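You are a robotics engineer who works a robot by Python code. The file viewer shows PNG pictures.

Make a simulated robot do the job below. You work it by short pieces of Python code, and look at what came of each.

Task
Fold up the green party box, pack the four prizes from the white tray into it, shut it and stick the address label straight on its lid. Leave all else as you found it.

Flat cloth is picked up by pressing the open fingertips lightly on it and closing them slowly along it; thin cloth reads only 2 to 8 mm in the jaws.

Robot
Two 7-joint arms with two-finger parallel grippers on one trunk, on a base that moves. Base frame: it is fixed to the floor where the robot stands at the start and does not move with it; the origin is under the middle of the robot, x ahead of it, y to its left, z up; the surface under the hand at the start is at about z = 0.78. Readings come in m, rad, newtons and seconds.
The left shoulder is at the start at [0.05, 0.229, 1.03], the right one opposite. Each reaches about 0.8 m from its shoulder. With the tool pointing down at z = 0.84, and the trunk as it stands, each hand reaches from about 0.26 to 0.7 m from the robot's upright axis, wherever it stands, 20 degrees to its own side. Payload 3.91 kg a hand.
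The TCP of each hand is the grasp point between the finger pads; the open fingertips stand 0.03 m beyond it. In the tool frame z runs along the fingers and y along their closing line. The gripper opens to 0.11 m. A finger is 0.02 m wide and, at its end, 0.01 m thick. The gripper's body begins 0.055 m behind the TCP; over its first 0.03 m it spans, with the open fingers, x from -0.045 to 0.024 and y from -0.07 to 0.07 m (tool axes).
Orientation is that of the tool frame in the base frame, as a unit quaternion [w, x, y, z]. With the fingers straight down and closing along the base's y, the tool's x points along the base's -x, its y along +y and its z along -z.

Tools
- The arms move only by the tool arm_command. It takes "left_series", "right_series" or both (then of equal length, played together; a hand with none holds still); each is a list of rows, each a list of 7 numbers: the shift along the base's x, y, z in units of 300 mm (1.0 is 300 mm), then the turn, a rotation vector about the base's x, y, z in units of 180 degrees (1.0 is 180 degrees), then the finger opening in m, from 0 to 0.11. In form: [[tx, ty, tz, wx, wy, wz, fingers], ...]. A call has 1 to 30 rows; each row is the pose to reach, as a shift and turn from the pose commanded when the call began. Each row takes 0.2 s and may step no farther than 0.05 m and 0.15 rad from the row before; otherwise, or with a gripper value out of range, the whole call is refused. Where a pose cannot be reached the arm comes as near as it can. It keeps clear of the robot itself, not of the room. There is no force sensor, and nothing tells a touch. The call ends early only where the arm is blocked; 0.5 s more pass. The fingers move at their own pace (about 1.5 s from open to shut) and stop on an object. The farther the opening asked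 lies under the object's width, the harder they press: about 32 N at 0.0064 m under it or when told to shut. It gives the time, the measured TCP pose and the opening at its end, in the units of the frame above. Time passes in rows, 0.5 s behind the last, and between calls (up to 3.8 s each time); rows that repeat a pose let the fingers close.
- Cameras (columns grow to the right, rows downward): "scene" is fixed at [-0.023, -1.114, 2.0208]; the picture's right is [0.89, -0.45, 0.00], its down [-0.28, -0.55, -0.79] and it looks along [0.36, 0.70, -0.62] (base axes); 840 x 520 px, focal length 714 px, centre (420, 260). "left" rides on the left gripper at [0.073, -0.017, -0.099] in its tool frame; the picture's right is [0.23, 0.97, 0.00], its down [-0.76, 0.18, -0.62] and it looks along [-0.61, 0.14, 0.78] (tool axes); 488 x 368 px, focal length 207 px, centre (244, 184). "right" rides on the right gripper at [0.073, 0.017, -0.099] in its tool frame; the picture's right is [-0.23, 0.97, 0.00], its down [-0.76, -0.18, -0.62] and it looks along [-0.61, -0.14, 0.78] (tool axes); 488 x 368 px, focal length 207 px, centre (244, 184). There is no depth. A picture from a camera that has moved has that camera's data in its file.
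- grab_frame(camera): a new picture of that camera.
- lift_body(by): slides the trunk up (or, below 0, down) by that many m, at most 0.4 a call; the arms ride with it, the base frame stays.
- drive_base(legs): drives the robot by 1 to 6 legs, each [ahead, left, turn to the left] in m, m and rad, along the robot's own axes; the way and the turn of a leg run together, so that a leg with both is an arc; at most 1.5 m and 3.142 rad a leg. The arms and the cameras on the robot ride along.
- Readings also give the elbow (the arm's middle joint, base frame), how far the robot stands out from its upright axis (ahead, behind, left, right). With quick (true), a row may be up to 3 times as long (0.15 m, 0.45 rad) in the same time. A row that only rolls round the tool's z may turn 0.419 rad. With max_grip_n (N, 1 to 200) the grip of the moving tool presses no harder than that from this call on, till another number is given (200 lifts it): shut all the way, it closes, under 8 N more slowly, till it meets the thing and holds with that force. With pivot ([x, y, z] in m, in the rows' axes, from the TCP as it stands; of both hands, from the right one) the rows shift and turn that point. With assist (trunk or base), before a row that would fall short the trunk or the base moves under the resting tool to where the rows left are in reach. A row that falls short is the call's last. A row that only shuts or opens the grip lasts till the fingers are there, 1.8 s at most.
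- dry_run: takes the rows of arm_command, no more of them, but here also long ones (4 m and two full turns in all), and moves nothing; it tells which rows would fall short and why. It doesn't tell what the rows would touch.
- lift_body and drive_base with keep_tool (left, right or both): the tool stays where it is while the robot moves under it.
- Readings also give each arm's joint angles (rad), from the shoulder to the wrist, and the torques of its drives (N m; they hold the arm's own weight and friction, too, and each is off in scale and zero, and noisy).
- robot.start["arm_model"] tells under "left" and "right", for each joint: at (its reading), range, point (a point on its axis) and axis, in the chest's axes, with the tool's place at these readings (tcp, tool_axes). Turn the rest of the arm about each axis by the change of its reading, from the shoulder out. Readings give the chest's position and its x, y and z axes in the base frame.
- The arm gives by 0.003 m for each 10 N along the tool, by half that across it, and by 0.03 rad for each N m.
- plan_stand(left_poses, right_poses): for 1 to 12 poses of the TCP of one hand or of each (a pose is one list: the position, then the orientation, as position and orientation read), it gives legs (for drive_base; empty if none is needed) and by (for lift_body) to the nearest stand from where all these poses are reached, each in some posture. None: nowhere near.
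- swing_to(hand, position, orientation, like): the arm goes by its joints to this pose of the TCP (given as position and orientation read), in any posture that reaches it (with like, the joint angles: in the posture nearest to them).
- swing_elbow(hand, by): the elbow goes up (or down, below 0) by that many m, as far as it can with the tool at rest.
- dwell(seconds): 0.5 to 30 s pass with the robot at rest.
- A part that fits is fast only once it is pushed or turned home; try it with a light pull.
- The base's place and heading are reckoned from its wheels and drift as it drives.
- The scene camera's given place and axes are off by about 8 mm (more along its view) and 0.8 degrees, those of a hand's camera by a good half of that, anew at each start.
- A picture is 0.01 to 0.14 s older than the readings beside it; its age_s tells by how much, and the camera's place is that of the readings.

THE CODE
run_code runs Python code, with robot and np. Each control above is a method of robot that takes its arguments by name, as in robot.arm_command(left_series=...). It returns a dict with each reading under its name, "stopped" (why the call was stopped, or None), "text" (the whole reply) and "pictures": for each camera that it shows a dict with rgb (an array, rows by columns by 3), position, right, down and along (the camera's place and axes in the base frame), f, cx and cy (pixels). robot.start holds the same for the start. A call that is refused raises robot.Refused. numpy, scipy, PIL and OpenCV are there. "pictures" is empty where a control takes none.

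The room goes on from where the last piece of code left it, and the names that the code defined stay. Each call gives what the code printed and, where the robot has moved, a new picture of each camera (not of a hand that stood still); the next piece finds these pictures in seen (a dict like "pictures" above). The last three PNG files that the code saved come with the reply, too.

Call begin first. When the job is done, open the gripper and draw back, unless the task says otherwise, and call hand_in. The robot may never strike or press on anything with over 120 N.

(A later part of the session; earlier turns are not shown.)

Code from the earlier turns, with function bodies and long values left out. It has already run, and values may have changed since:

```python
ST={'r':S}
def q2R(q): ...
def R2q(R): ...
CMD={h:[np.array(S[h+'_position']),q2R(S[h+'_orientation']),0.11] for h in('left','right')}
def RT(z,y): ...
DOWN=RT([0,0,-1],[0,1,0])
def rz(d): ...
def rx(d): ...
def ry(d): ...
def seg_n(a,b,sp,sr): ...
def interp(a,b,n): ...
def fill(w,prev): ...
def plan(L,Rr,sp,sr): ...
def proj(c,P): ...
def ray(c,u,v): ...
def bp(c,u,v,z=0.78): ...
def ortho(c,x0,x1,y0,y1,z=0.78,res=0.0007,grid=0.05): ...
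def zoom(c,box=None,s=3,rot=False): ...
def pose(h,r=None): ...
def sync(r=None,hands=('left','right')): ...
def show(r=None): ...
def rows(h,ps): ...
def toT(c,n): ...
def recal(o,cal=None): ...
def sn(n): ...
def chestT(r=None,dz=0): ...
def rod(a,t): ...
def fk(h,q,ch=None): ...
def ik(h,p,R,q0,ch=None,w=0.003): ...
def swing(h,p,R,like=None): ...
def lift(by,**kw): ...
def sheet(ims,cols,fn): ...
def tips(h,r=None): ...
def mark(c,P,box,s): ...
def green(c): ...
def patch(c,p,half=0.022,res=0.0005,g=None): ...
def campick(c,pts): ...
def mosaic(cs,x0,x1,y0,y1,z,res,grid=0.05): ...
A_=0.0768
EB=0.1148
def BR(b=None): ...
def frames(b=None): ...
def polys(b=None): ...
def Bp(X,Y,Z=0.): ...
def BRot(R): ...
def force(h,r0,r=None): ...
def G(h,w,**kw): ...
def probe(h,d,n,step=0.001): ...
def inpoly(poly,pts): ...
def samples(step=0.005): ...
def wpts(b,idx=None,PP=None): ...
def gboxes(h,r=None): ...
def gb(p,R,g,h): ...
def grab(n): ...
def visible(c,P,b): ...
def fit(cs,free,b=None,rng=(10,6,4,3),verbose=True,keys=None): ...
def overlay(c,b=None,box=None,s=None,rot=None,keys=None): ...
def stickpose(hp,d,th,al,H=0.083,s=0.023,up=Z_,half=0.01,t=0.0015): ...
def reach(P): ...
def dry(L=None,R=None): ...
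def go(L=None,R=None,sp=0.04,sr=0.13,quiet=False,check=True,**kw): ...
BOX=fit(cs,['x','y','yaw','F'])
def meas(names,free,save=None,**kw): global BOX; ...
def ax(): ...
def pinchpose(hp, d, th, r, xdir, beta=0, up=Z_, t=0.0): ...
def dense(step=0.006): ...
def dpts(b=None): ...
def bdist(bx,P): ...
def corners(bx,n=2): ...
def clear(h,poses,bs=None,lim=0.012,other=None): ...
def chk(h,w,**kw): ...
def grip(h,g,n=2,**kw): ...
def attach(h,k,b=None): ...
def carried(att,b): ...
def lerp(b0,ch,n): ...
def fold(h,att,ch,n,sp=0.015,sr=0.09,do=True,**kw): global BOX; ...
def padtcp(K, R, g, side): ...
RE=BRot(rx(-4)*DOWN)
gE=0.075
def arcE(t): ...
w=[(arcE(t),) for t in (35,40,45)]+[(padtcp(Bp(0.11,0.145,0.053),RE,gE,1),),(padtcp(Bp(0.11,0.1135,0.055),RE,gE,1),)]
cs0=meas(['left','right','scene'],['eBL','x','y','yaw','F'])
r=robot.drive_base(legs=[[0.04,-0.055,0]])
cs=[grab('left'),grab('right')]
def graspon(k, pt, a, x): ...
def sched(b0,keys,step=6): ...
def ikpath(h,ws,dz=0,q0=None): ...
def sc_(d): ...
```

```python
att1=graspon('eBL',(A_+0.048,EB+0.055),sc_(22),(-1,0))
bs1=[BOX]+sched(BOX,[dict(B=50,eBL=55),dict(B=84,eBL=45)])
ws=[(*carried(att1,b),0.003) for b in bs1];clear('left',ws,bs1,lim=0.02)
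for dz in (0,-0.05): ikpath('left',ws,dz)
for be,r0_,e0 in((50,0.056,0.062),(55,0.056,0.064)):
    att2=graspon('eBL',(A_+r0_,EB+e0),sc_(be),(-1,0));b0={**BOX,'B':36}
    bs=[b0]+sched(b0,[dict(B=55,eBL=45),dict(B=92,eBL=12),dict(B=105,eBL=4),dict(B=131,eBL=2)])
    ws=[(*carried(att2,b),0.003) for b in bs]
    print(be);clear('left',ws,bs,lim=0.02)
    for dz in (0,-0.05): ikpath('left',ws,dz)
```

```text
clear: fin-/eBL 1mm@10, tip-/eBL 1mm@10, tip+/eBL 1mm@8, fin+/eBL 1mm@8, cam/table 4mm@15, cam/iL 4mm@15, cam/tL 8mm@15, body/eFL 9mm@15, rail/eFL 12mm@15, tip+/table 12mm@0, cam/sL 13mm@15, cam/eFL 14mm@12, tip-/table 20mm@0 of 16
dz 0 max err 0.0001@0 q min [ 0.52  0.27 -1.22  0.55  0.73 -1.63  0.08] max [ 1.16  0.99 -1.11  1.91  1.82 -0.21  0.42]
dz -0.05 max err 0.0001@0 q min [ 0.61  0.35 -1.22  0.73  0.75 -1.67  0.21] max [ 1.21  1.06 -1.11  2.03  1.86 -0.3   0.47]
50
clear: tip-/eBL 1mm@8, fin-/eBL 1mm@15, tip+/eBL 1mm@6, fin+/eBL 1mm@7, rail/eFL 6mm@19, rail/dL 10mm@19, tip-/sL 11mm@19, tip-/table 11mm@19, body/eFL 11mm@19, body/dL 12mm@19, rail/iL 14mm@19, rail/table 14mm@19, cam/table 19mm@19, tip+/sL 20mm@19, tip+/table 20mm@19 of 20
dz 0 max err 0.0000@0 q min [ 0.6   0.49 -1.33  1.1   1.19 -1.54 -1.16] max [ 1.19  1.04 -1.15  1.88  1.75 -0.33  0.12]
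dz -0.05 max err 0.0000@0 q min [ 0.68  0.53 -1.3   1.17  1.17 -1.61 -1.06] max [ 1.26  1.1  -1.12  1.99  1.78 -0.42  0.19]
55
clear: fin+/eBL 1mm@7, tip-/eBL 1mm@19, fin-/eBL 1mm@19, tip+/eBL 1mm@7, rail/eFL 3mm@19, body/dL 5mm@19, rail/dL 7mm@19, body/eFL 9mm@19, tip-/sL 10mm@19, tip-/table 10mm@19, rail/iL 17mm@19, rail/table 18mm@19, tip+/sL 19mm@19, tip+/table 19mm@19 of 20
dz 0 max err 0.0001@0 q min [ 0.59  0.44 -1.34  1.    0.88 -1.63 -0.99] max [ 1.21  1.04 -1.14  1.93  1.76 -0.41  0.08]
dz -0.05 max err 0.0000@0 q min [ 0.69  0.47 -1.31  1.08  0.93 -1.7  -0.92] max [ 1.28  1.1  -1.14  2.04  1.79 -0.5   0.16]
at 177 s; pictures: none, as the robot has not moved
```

```python
go(R=[([0.47,-0.17,0.95],rz(90)*ry(-40)*DOWN,0.11)],quiet=True)
def approach(h,att,back=0.05,g=0.03,pre=(),do=True,b=None):
    p,R=carried(att,b or BOX);a=-R.apply([0,0,1]);w=list(pre)+[(p+a*back,R,g),(p,)]
    if not chk(h,w) and do:
        G(h,w[:-1],sp=0.03,quiet=True);G(h,w[-1:],sp=0.012)
approach('left',att1,0.055,0.028)
cs=meas(['left','right','scene'],['eBL','x','y','yaw'],1)
```

```text
clear: tip+/table 5mm@21 of 22
ok
L [0.6047 0.2905 0.8257] z [-0.38 -0.53 -0.76] y [ 0.    0.82 -0.57] g 0.028 err [ 1.2  2.  -0.9] [ 0.   0.1 -0. ] elb [0.39 0.45 1.05] q [ 1.17  0.27 -1.26  0.55  1.86 -1.62  0.07]
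R [ 0.4704 -0.1691  0.9496] z [ 0.    0.64 -0.76] y [-1.  0. -0.] g 0.1097 err [ 0.4  0.9 -0.4] [ 0.1 -0.1 -0. ] elb [ 0.19 -0.38  1.17] q [ 1.75  1.36 -1.99  1.73  2.29 -1.15 -1.45]
t 183.5 chest z 1.1621
{'eBL': 55.7, 'x': 0.4791, 'y': 0.1445, 'yaw': -0.3} n 2611 med 0.49
at 184 s; pictures: scene, right, left, b.png, a.png
```

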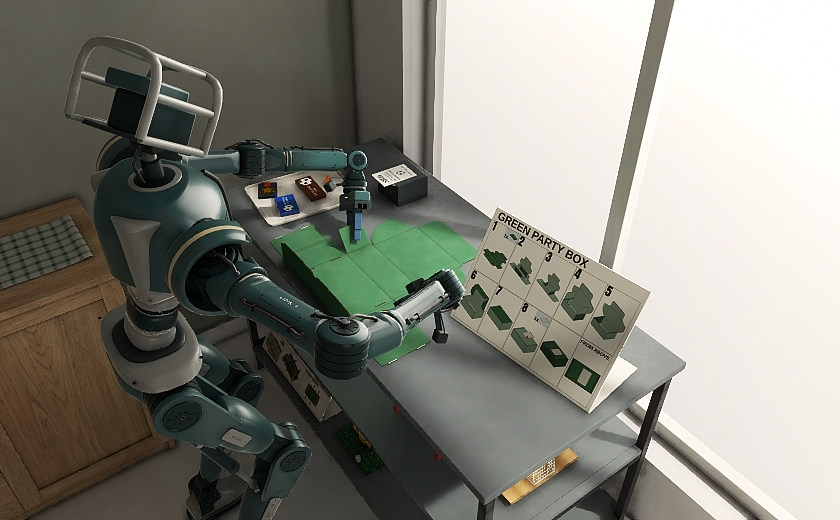

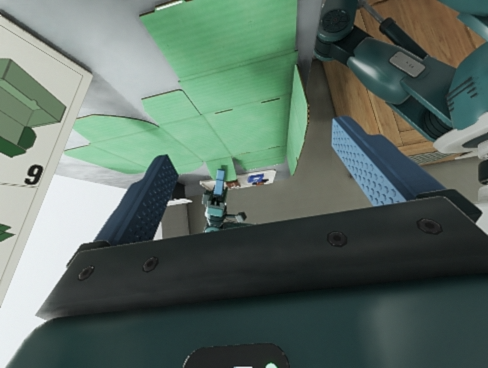

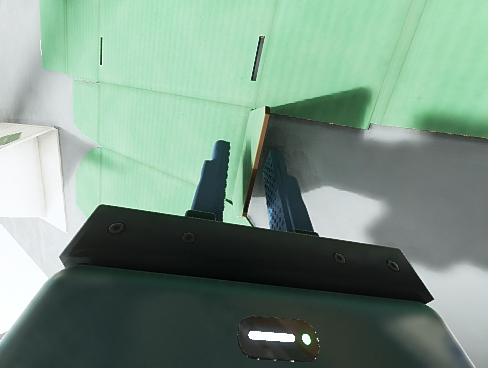

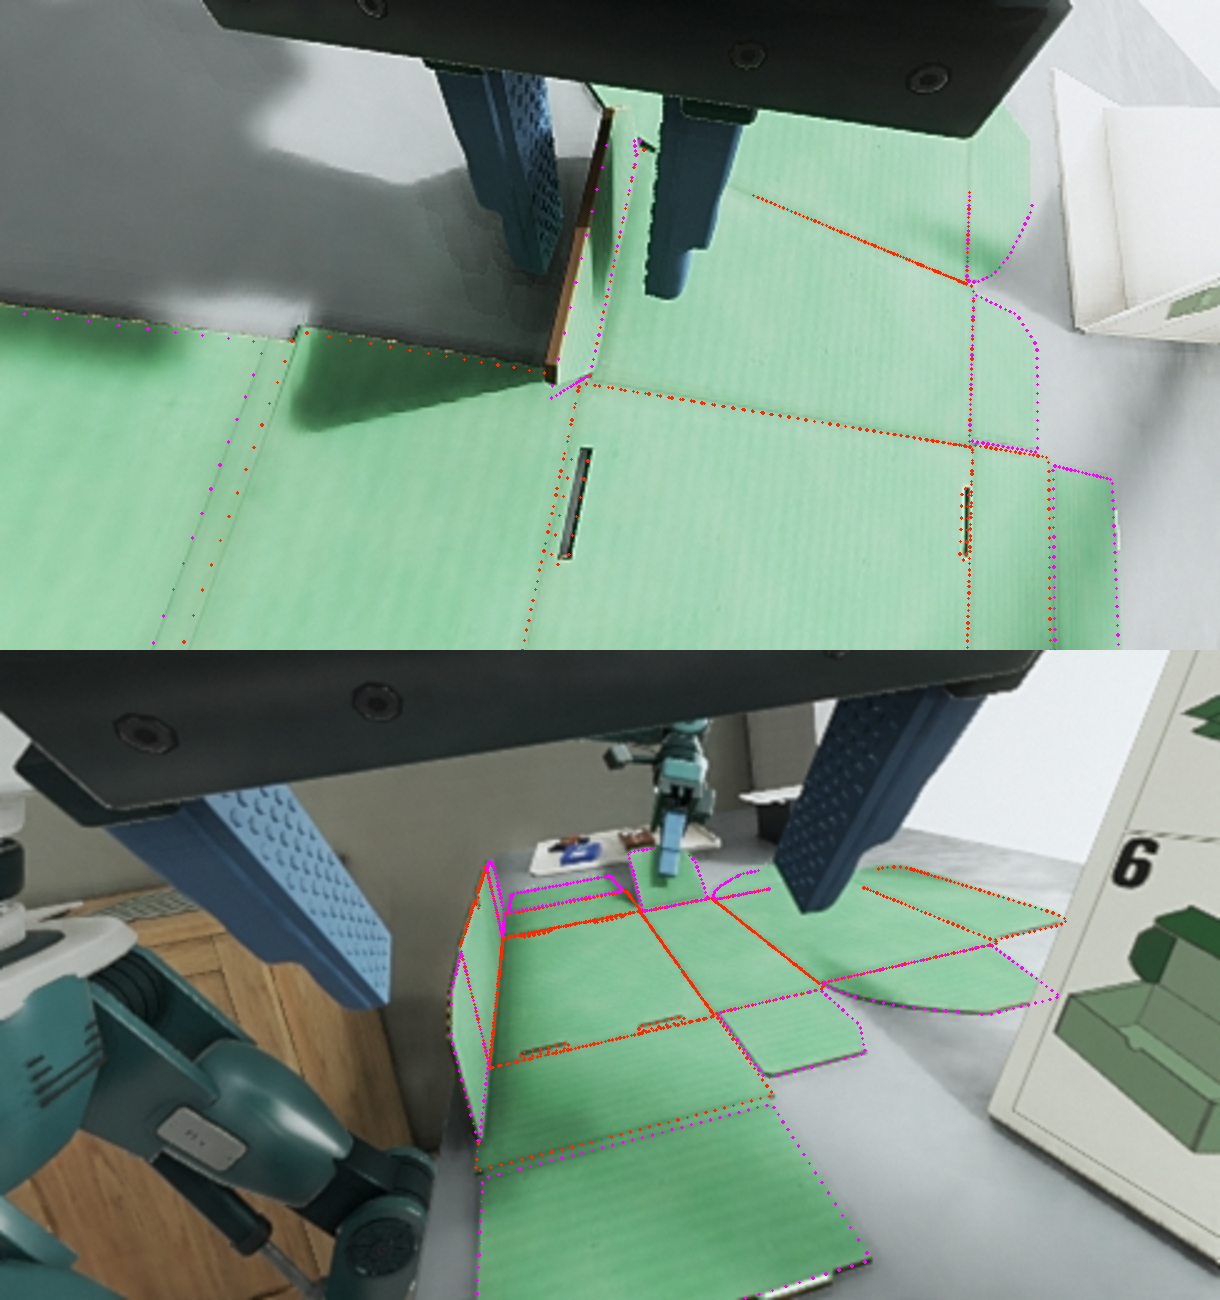

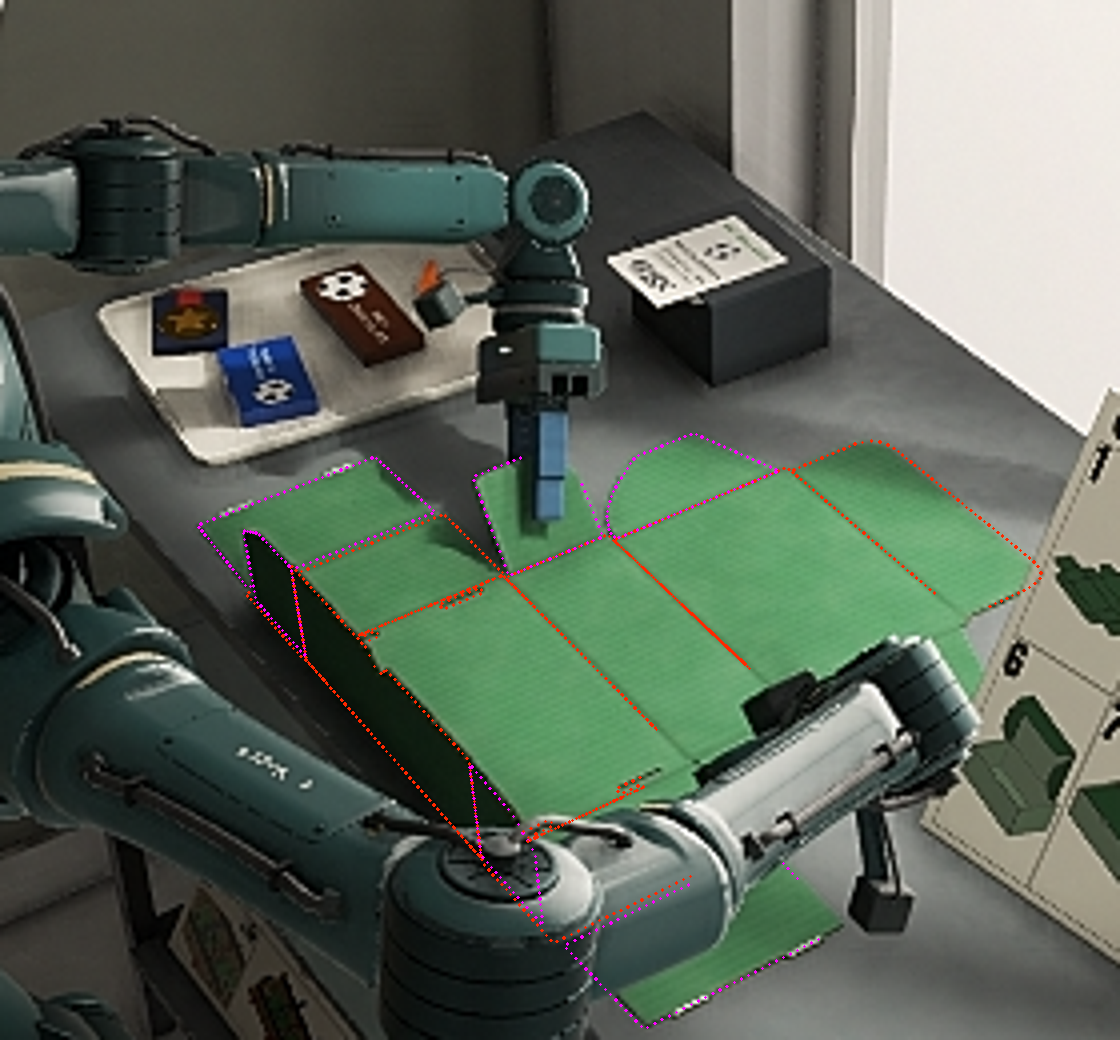

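```python
BOX.update(x=0.4785,y=0.1435,yaw=-0.2,eBL=55)
grip('left',0.0)
att1=attach('left','eBL')
fold('left',att1,dict(B=40),9)
bplan=dict(BOX)
cs=meas(['left','right','scene'],['x','y','yaw','B','lid'],1)
```

```text
left grip 0.0024
L [0.5616 0.2905 0.8483] z [ 0.19 -0.54 -0.82] y [ 0.37  0.81 -0.45] g 0.0024 err [-1.8  1.8  1.6] [-0.4  0.3 -0.1] elb [0.31 0.59 1.05] q [ 1.02  0.81 -1.31  1.63  1.5  -0.91  0.35]
R [ 0.4702 -0.1692  0.9496] z [ 0.    0.64 -0.76] y [-1.  0. -0.] g 0.1097 err [ 0.2  0.8 -0.4] [ 0.1 -0.1 -0. ] elb [ 0.19 -0.37  1.17] q [ 1.78  1.36 -2.02  1.73  2.3  -1.15 -1.46]
t 186.8 chest z 1.1618
{'x': 0.4797, 'y': 0.1429, 'yaw': 0.4, 'B': 40.4, 'lid': -0.6} n 2682 med 0.48
at 187 s; pictures: scene, left, b.png, a.png
```

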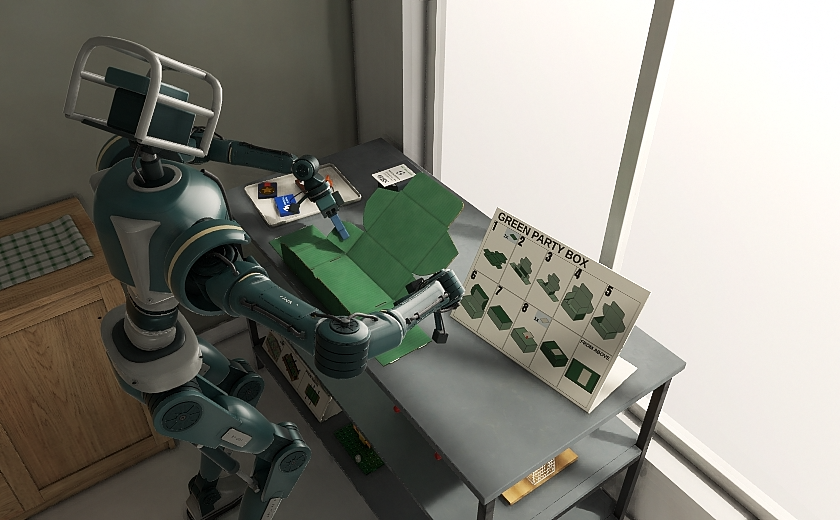

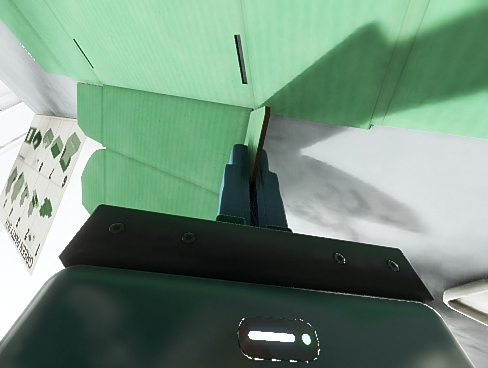

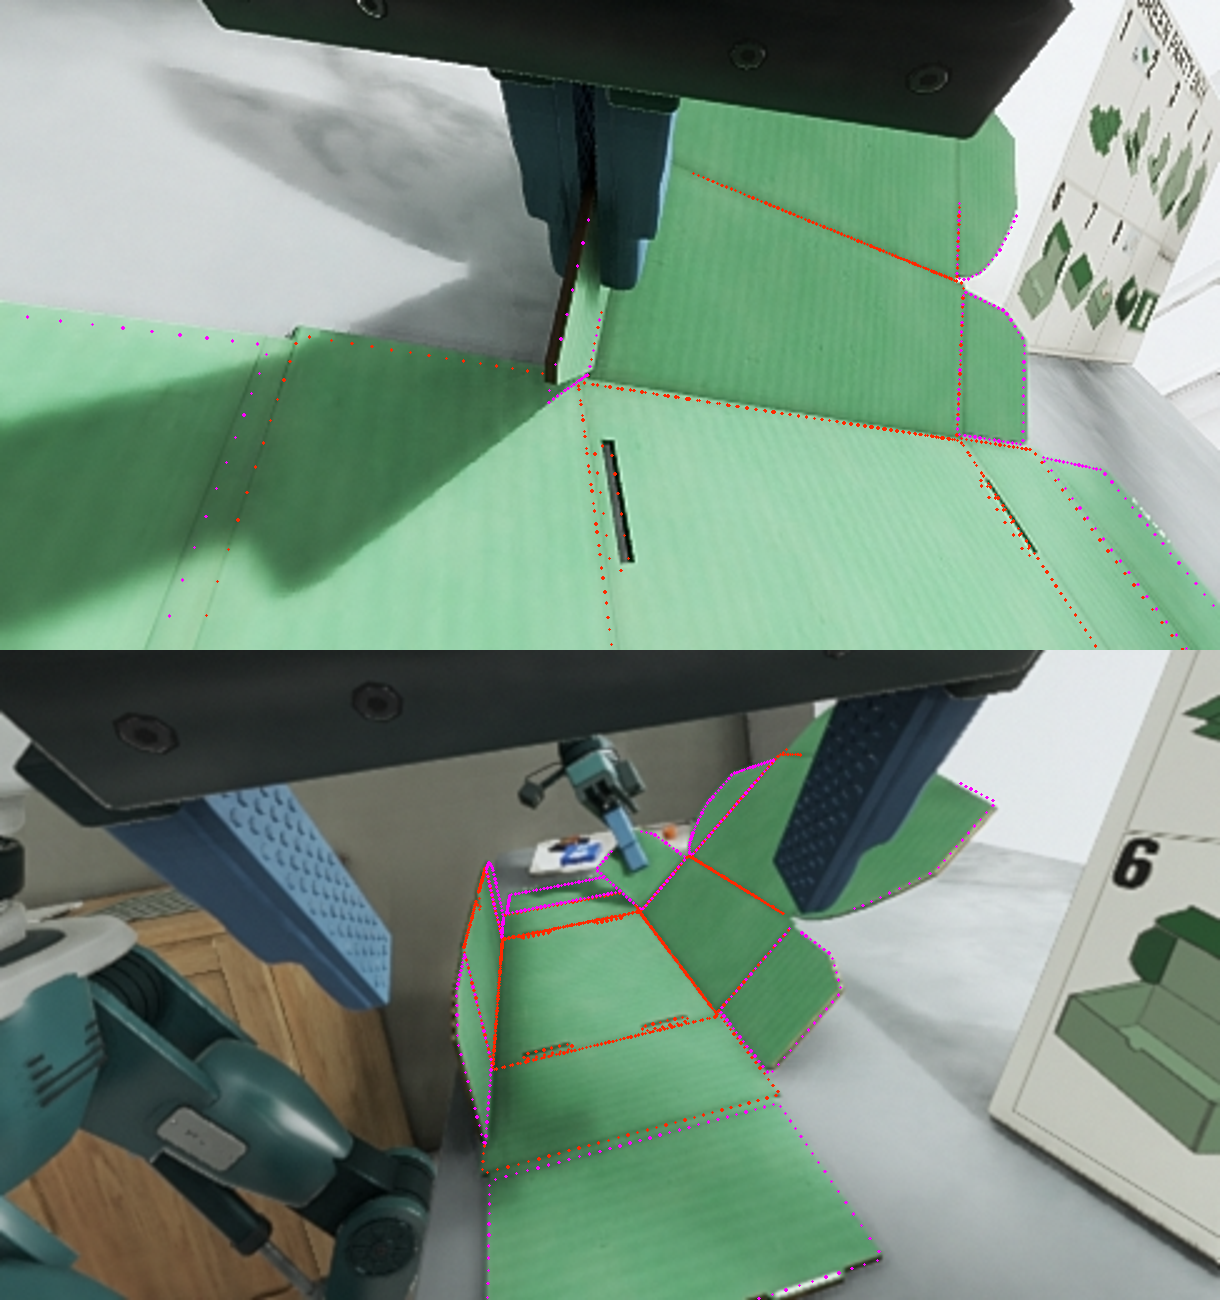

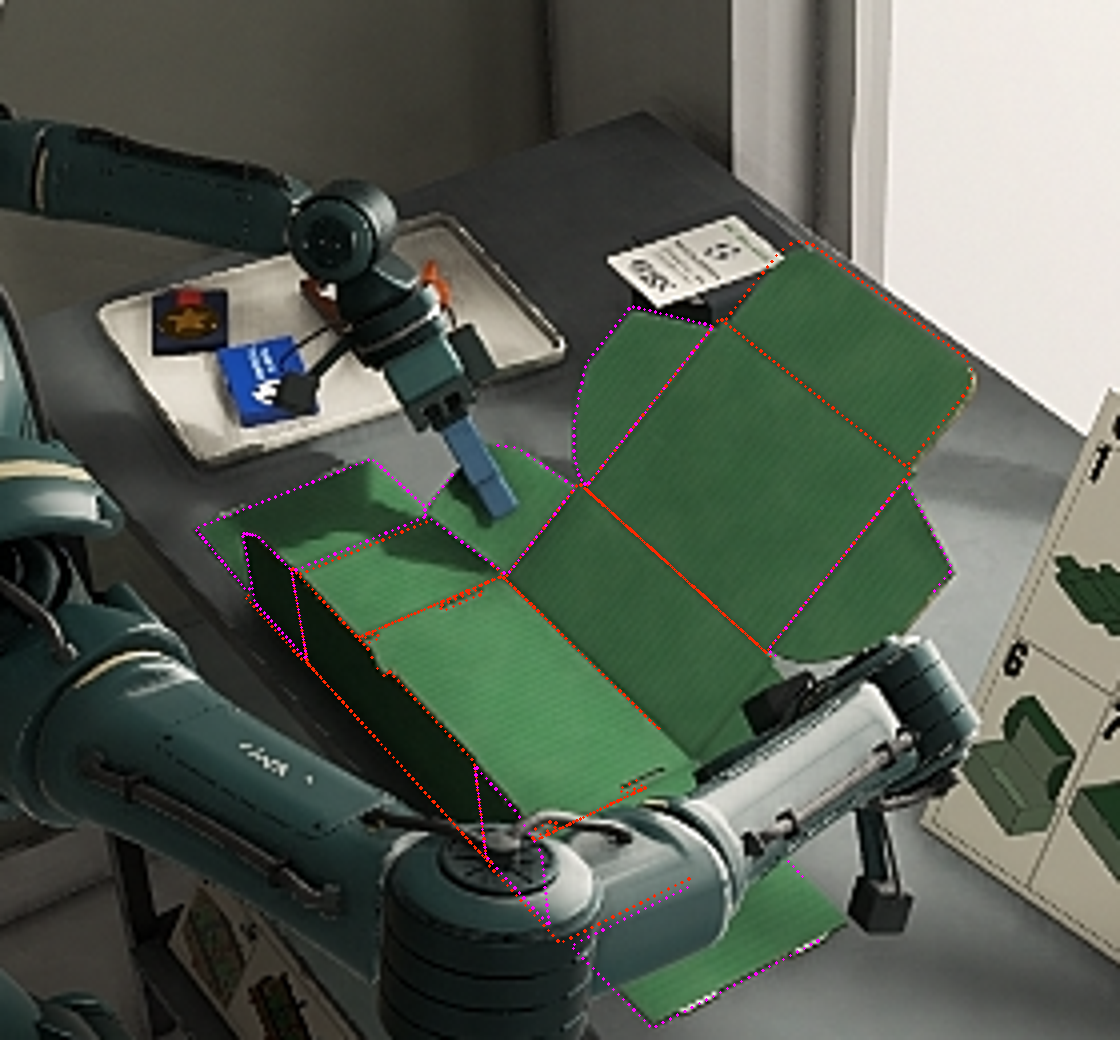

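```python
BOX=dict(bplan)
fold('left',att1,dict(B=80,eBL=50),9,do=False)
fold('left',att1,dict(B=80,eBL=50),9)
b=fit([grab('right'),grab('scene')],['x','y','yaw','B','lid'])
fold('left',att1,dict(B=38,eBL=55),9,quiet=True)
grip('left',0.03)
cs=meas(['left','right','scene'],['x','y','yaw','B','lid','eBL'],1)
```

```text
clear: fin+/eBL -1mm@7, tip+/eBL -1mm@7, tip-/eBL 1mm@4, fin-/eBL 1mm@3, cam/eFL 8mm@6, body/eFL 11mm@8 of 9
ok
L [0.5218 0.2951 0.8369] z [ 0.63 -0.6  -0.49] y [ 0.64  0.76 -0.11] g 0.0024 err [-0.7  2.4  1.1] [-0.1  0.  -0.3] elb [0.21 0.63 1.01] q [ 0.54  0.98 -1.13  1.95  0.49 -0.33  0.61]
R [ 0.4702 -0.1691  0.9497] z [ 0.    0.64 -0.76] y [-1.  0. -0.] g 0.1097 err [ 0.2  0.9 -0.3] [ 0.1 -0.1 -0. ] elb [ 0.19 -0.37  1.17] q [ 1.78  1.36 -2.02  1.73  2.3  -1.15 -1.46]
t 188.9 chest z 1.1618
{'x': 0.4806, 'y': 0.144, 'yaw': 1.0, 'B': 80.4, 'lid': -1.5} n 2022 med 0.49
left grip 0.0302
{'x': 0.4794, 'y': 0.1431, 'yaw': 0.0, 'B': 38.9, 'lid': -0.5, 'eBL': 55.4} n 2701 med 0.49
at 192 s; pictures: scene, left, b.png, a.png
```

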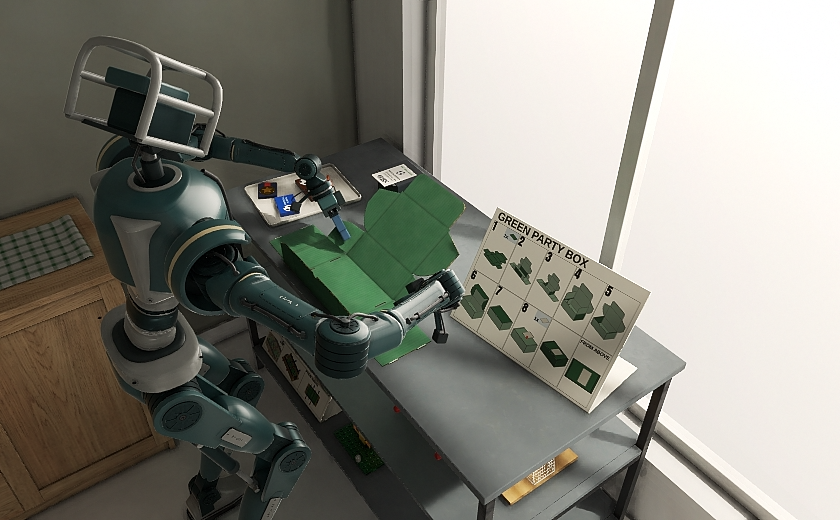

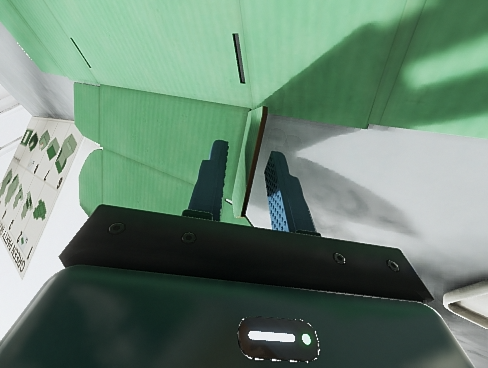

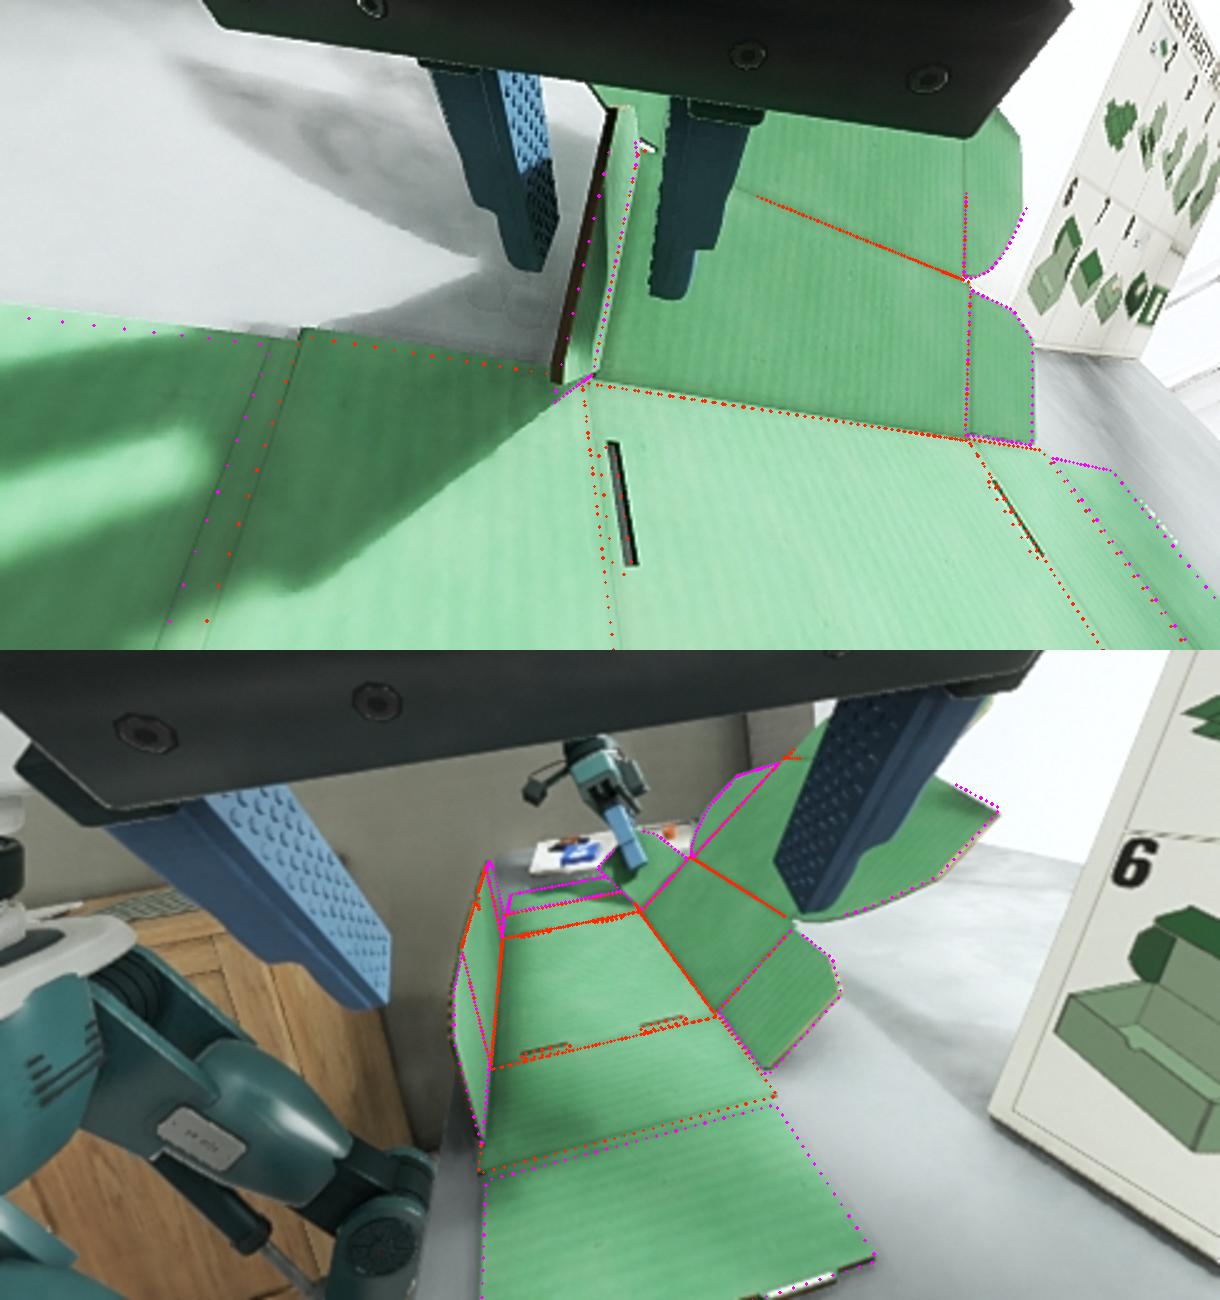

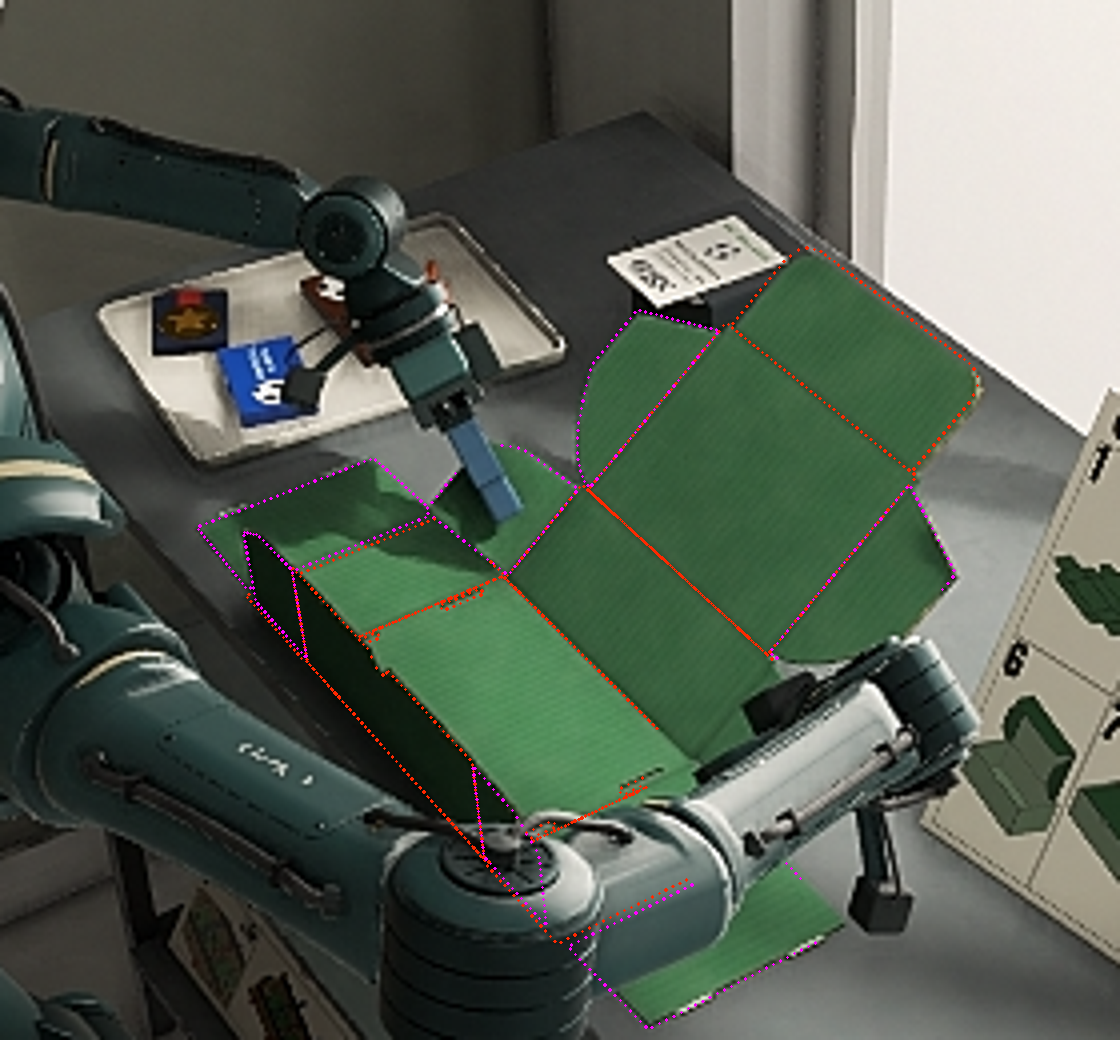

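```python
BOX.update(lid=0,eBL=55)
att2=graspon('eBL',(A_+0.056,EB+0.062),sc_(50),(-1,0))
w=[carried(att2,BOX)]
if not chk('left',w): go(L=w,sp=0.01,sr=0.08)
grip('left',0.0)
att2=attach('left','eBL')
fold('left',att2,dict(B=55,eBL=45),4,quiet=True)
fold('left',att2,dict(B=88,eBL=10),10)
bplan=dict(BOX)
cs=meas(['left','right','scene'],['x','y','yaw','B','lid','eBL'],1)
```

```text
clear: free of 5
ok
L [0.5661 0.2952 0.8565] z [-0.27 -0.37 -0.89] y [ 0.36  0.82 -0.45] g 0.0302 err [-1.7  1.7  0.3] [0.  0.2 0.2] elb [0.37 0.53 1.07] q [ 1.22  0.55 -1.4   1.19  1.78 -1.45  0.14]
R [ 0.4705 -0.1692  0.9495] z [ 0.    0.64 -0.76] y [-1.  0. -0.] g 0.1097 err [ 0.5  0.8 -0.5] [ 0.1 -0.1 -0. ] elb [ 0.19 -0.37  1.17] q [ 1.78  1.36 -2.02  1.73  2.3  -1.15 -1.46]
t 193.5 chest z 1.1619
left grip 0.0022
L [0.5464 0.3215 0.8387] z [ 0.08 -0.64 -0.76] y [ 0.98  0.17 -0.04] g 0.0022 err [-0.8  2.6  0.9] [-0.9  0.2  0. ] elb [0.28 0.6  1.04] q [ 0.94  0.87 -1.24  1.55  1.78 -0.96 -0.97]
R [ 0.4703 -0.1692  0.9496] z [ 0.    0.64 -0.76] y [-1.  0. -0.] g 0.1097 err [ 0.3  0.8 -0.4] [ 0.1 -0.1 -0. ] elb [ 0.19 -0.37  1.17] q [ 1.78  1.36 -2.02  1.73  2.3  -1.15 -1.46]
t 198.1 chest z 1.1616
{'x': 0.4773, 'y': 0.1414, 'yaw': -0.9, 'B': 89.2, 'lid': -3.3, 'eBL': 9.4} n 2679 med 0.52
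at 198 s; pictures: scene, left, b.png, a.png
```

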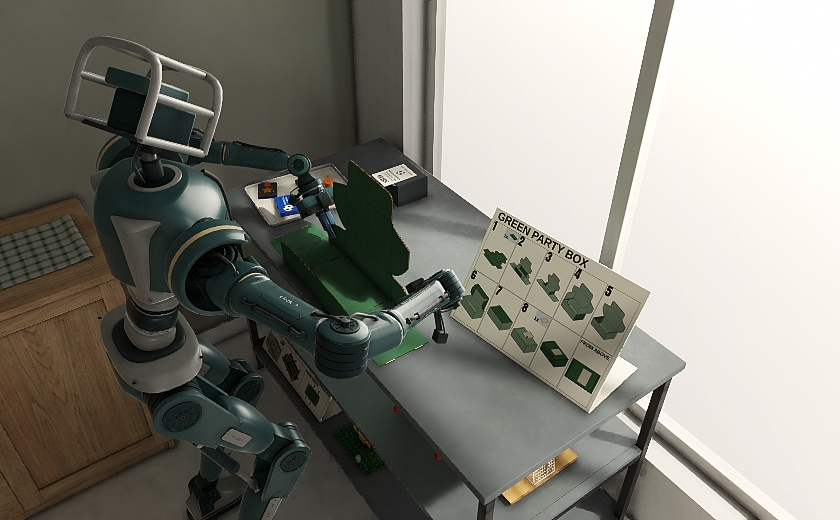

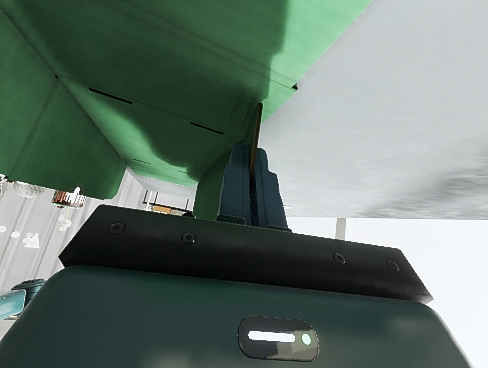

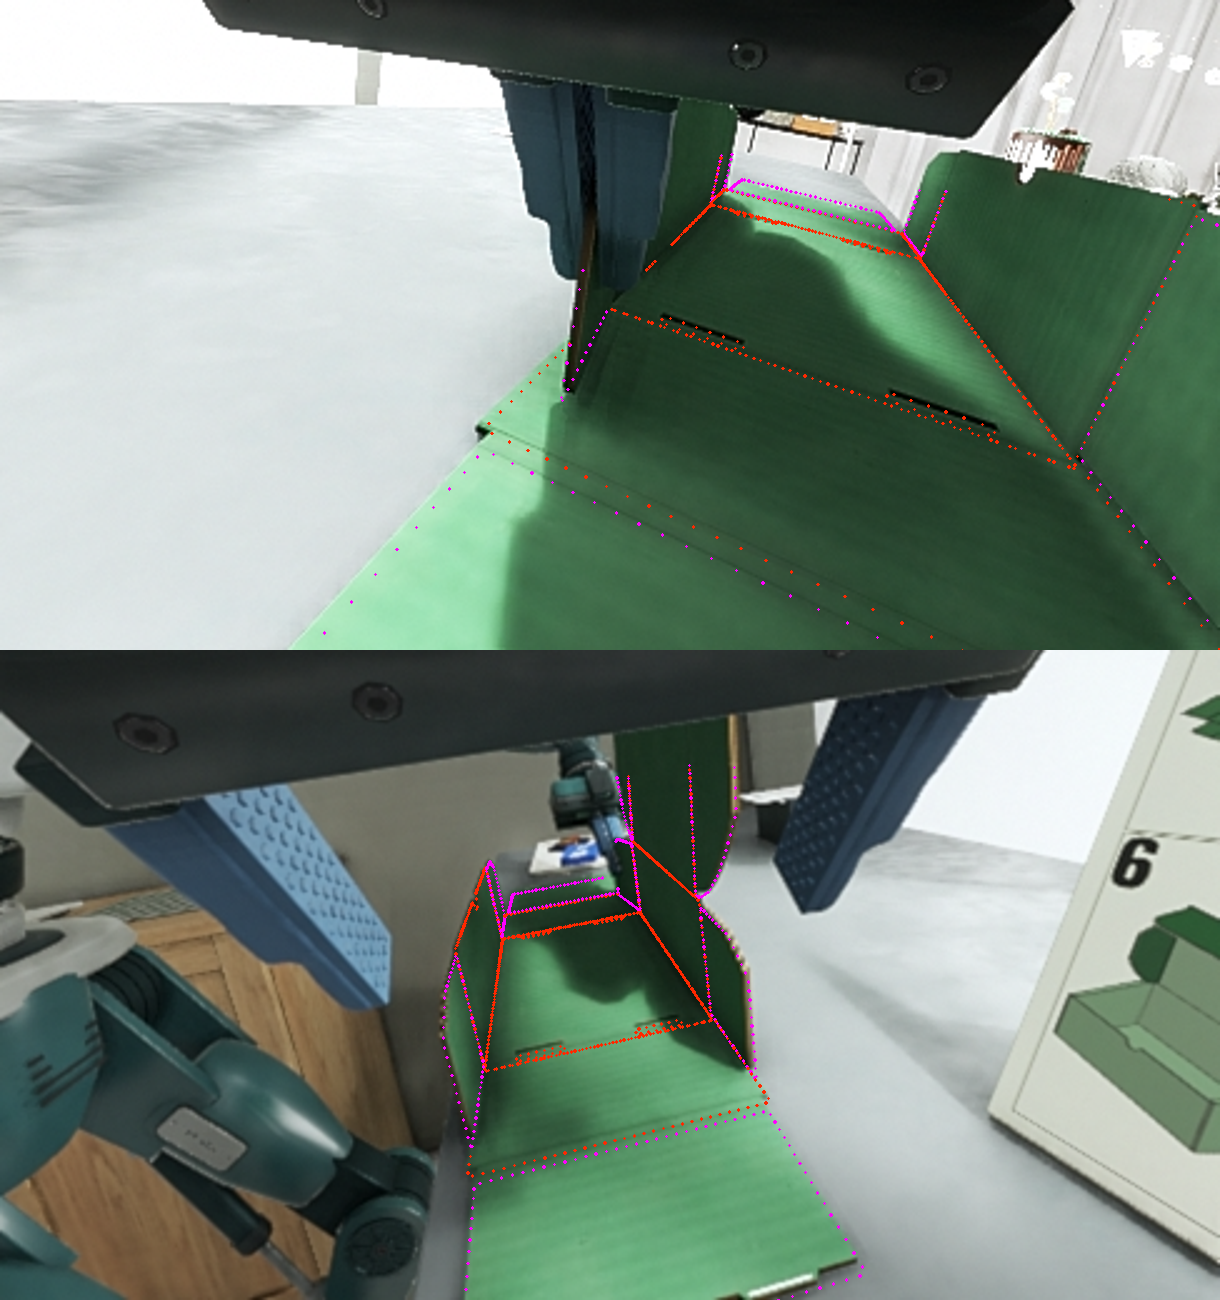

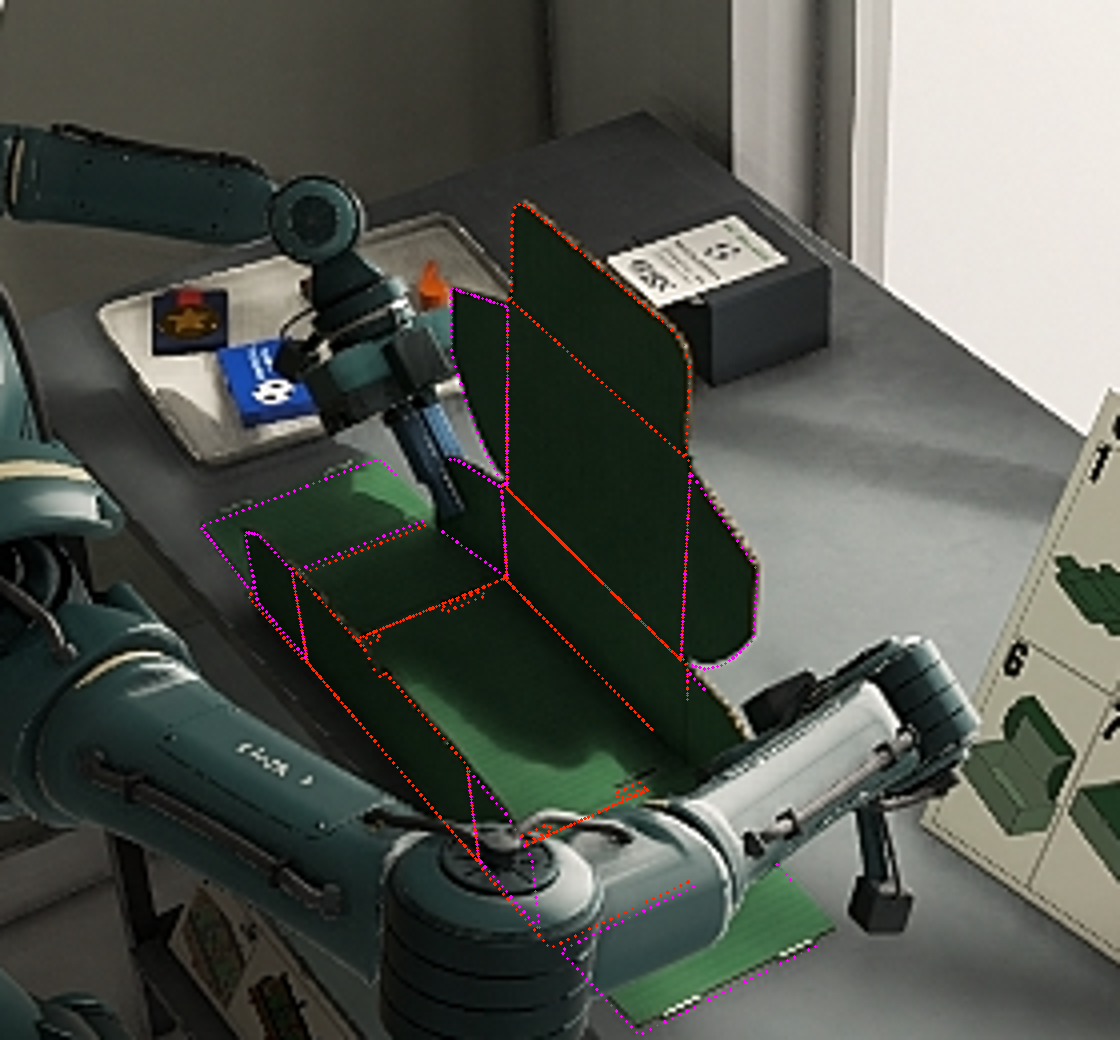

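```python
BOX=dict(bplan)
fold('left',att2,dict(B=100,eBL=3),3,quiet=True)
fold('left',att2,dict(B=129,eBL=1),7,do=False)
fold('left',att2,dict(B=129,eBL=1),7)
cc=[grab('right'),grab('scene')];b=fit(cc,['x','y','yaw','B','lid','pitch']);overlay(cc[0],b).save('c.png')
fold('left',att2,dict(B=100,eBL=3),6,quiet=True)
fold('left',att2,dict(B=88,eBL=10),3,quiet=True)
fold('left',att2,dict(B=88,eBL=42),7,quiet=True)
grip('left',0.03)
cs=meas(['left','right','scene'],['x','y','yaw','B','lid','eBL','F'],1)
```

```text
clear: tip-/eBL -0mm@2, fin-/eBL -0mm@2, fin+/eBL -0mm@0, tip+/eBL -0mm@4, rail/eFL 10mm@6, rail/dL 10mm@6, body/dL 12mm@6 of 7
ok
L [0.5189 0.3202 0.8254] z [ 0.49 -0.65 -0.59] y [0.78 0.02 0.63] g 0.0022 err [-1.1  0.3  1.1] [-0.4  0.2 -0.2] elb [0.23 0.64 1.04] q [ 0.72  1.06 -1.27  1.88  1.28 -0.33 -1.16]
R [ 0.4704 -0.1692  0.9496] z [ 0.    0.64 -0.76] y [-1.  0. -0.] g 0.1097 err [ 0.4  0.8 -0.4] [ 0.1 -0.1 -0. ] elb [ 0.19 -0.38  1.17] q [ 1.79  1.36 -2.02  1.73  2.3  -1.16 -1.45]
t 201.0 chest z 1.1578
{'x': 0.481, 'y': 0.1451, 'yaw': 0.1, 'B': 131.8, 'lid': -5.0, 'pitch': -0.3} n 2078 med 0.51
left grip 0.0301
{'x': 0.4812, 'y': 0.1427, 'yaw': 0.1, 'B': 89.5, 'lid': -2.3, 'eBL': 32.7, 'F': 87.6} n 2523 med 0.51
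at 206 s; pictures: scene, left, c.png, b.png, a.png
```

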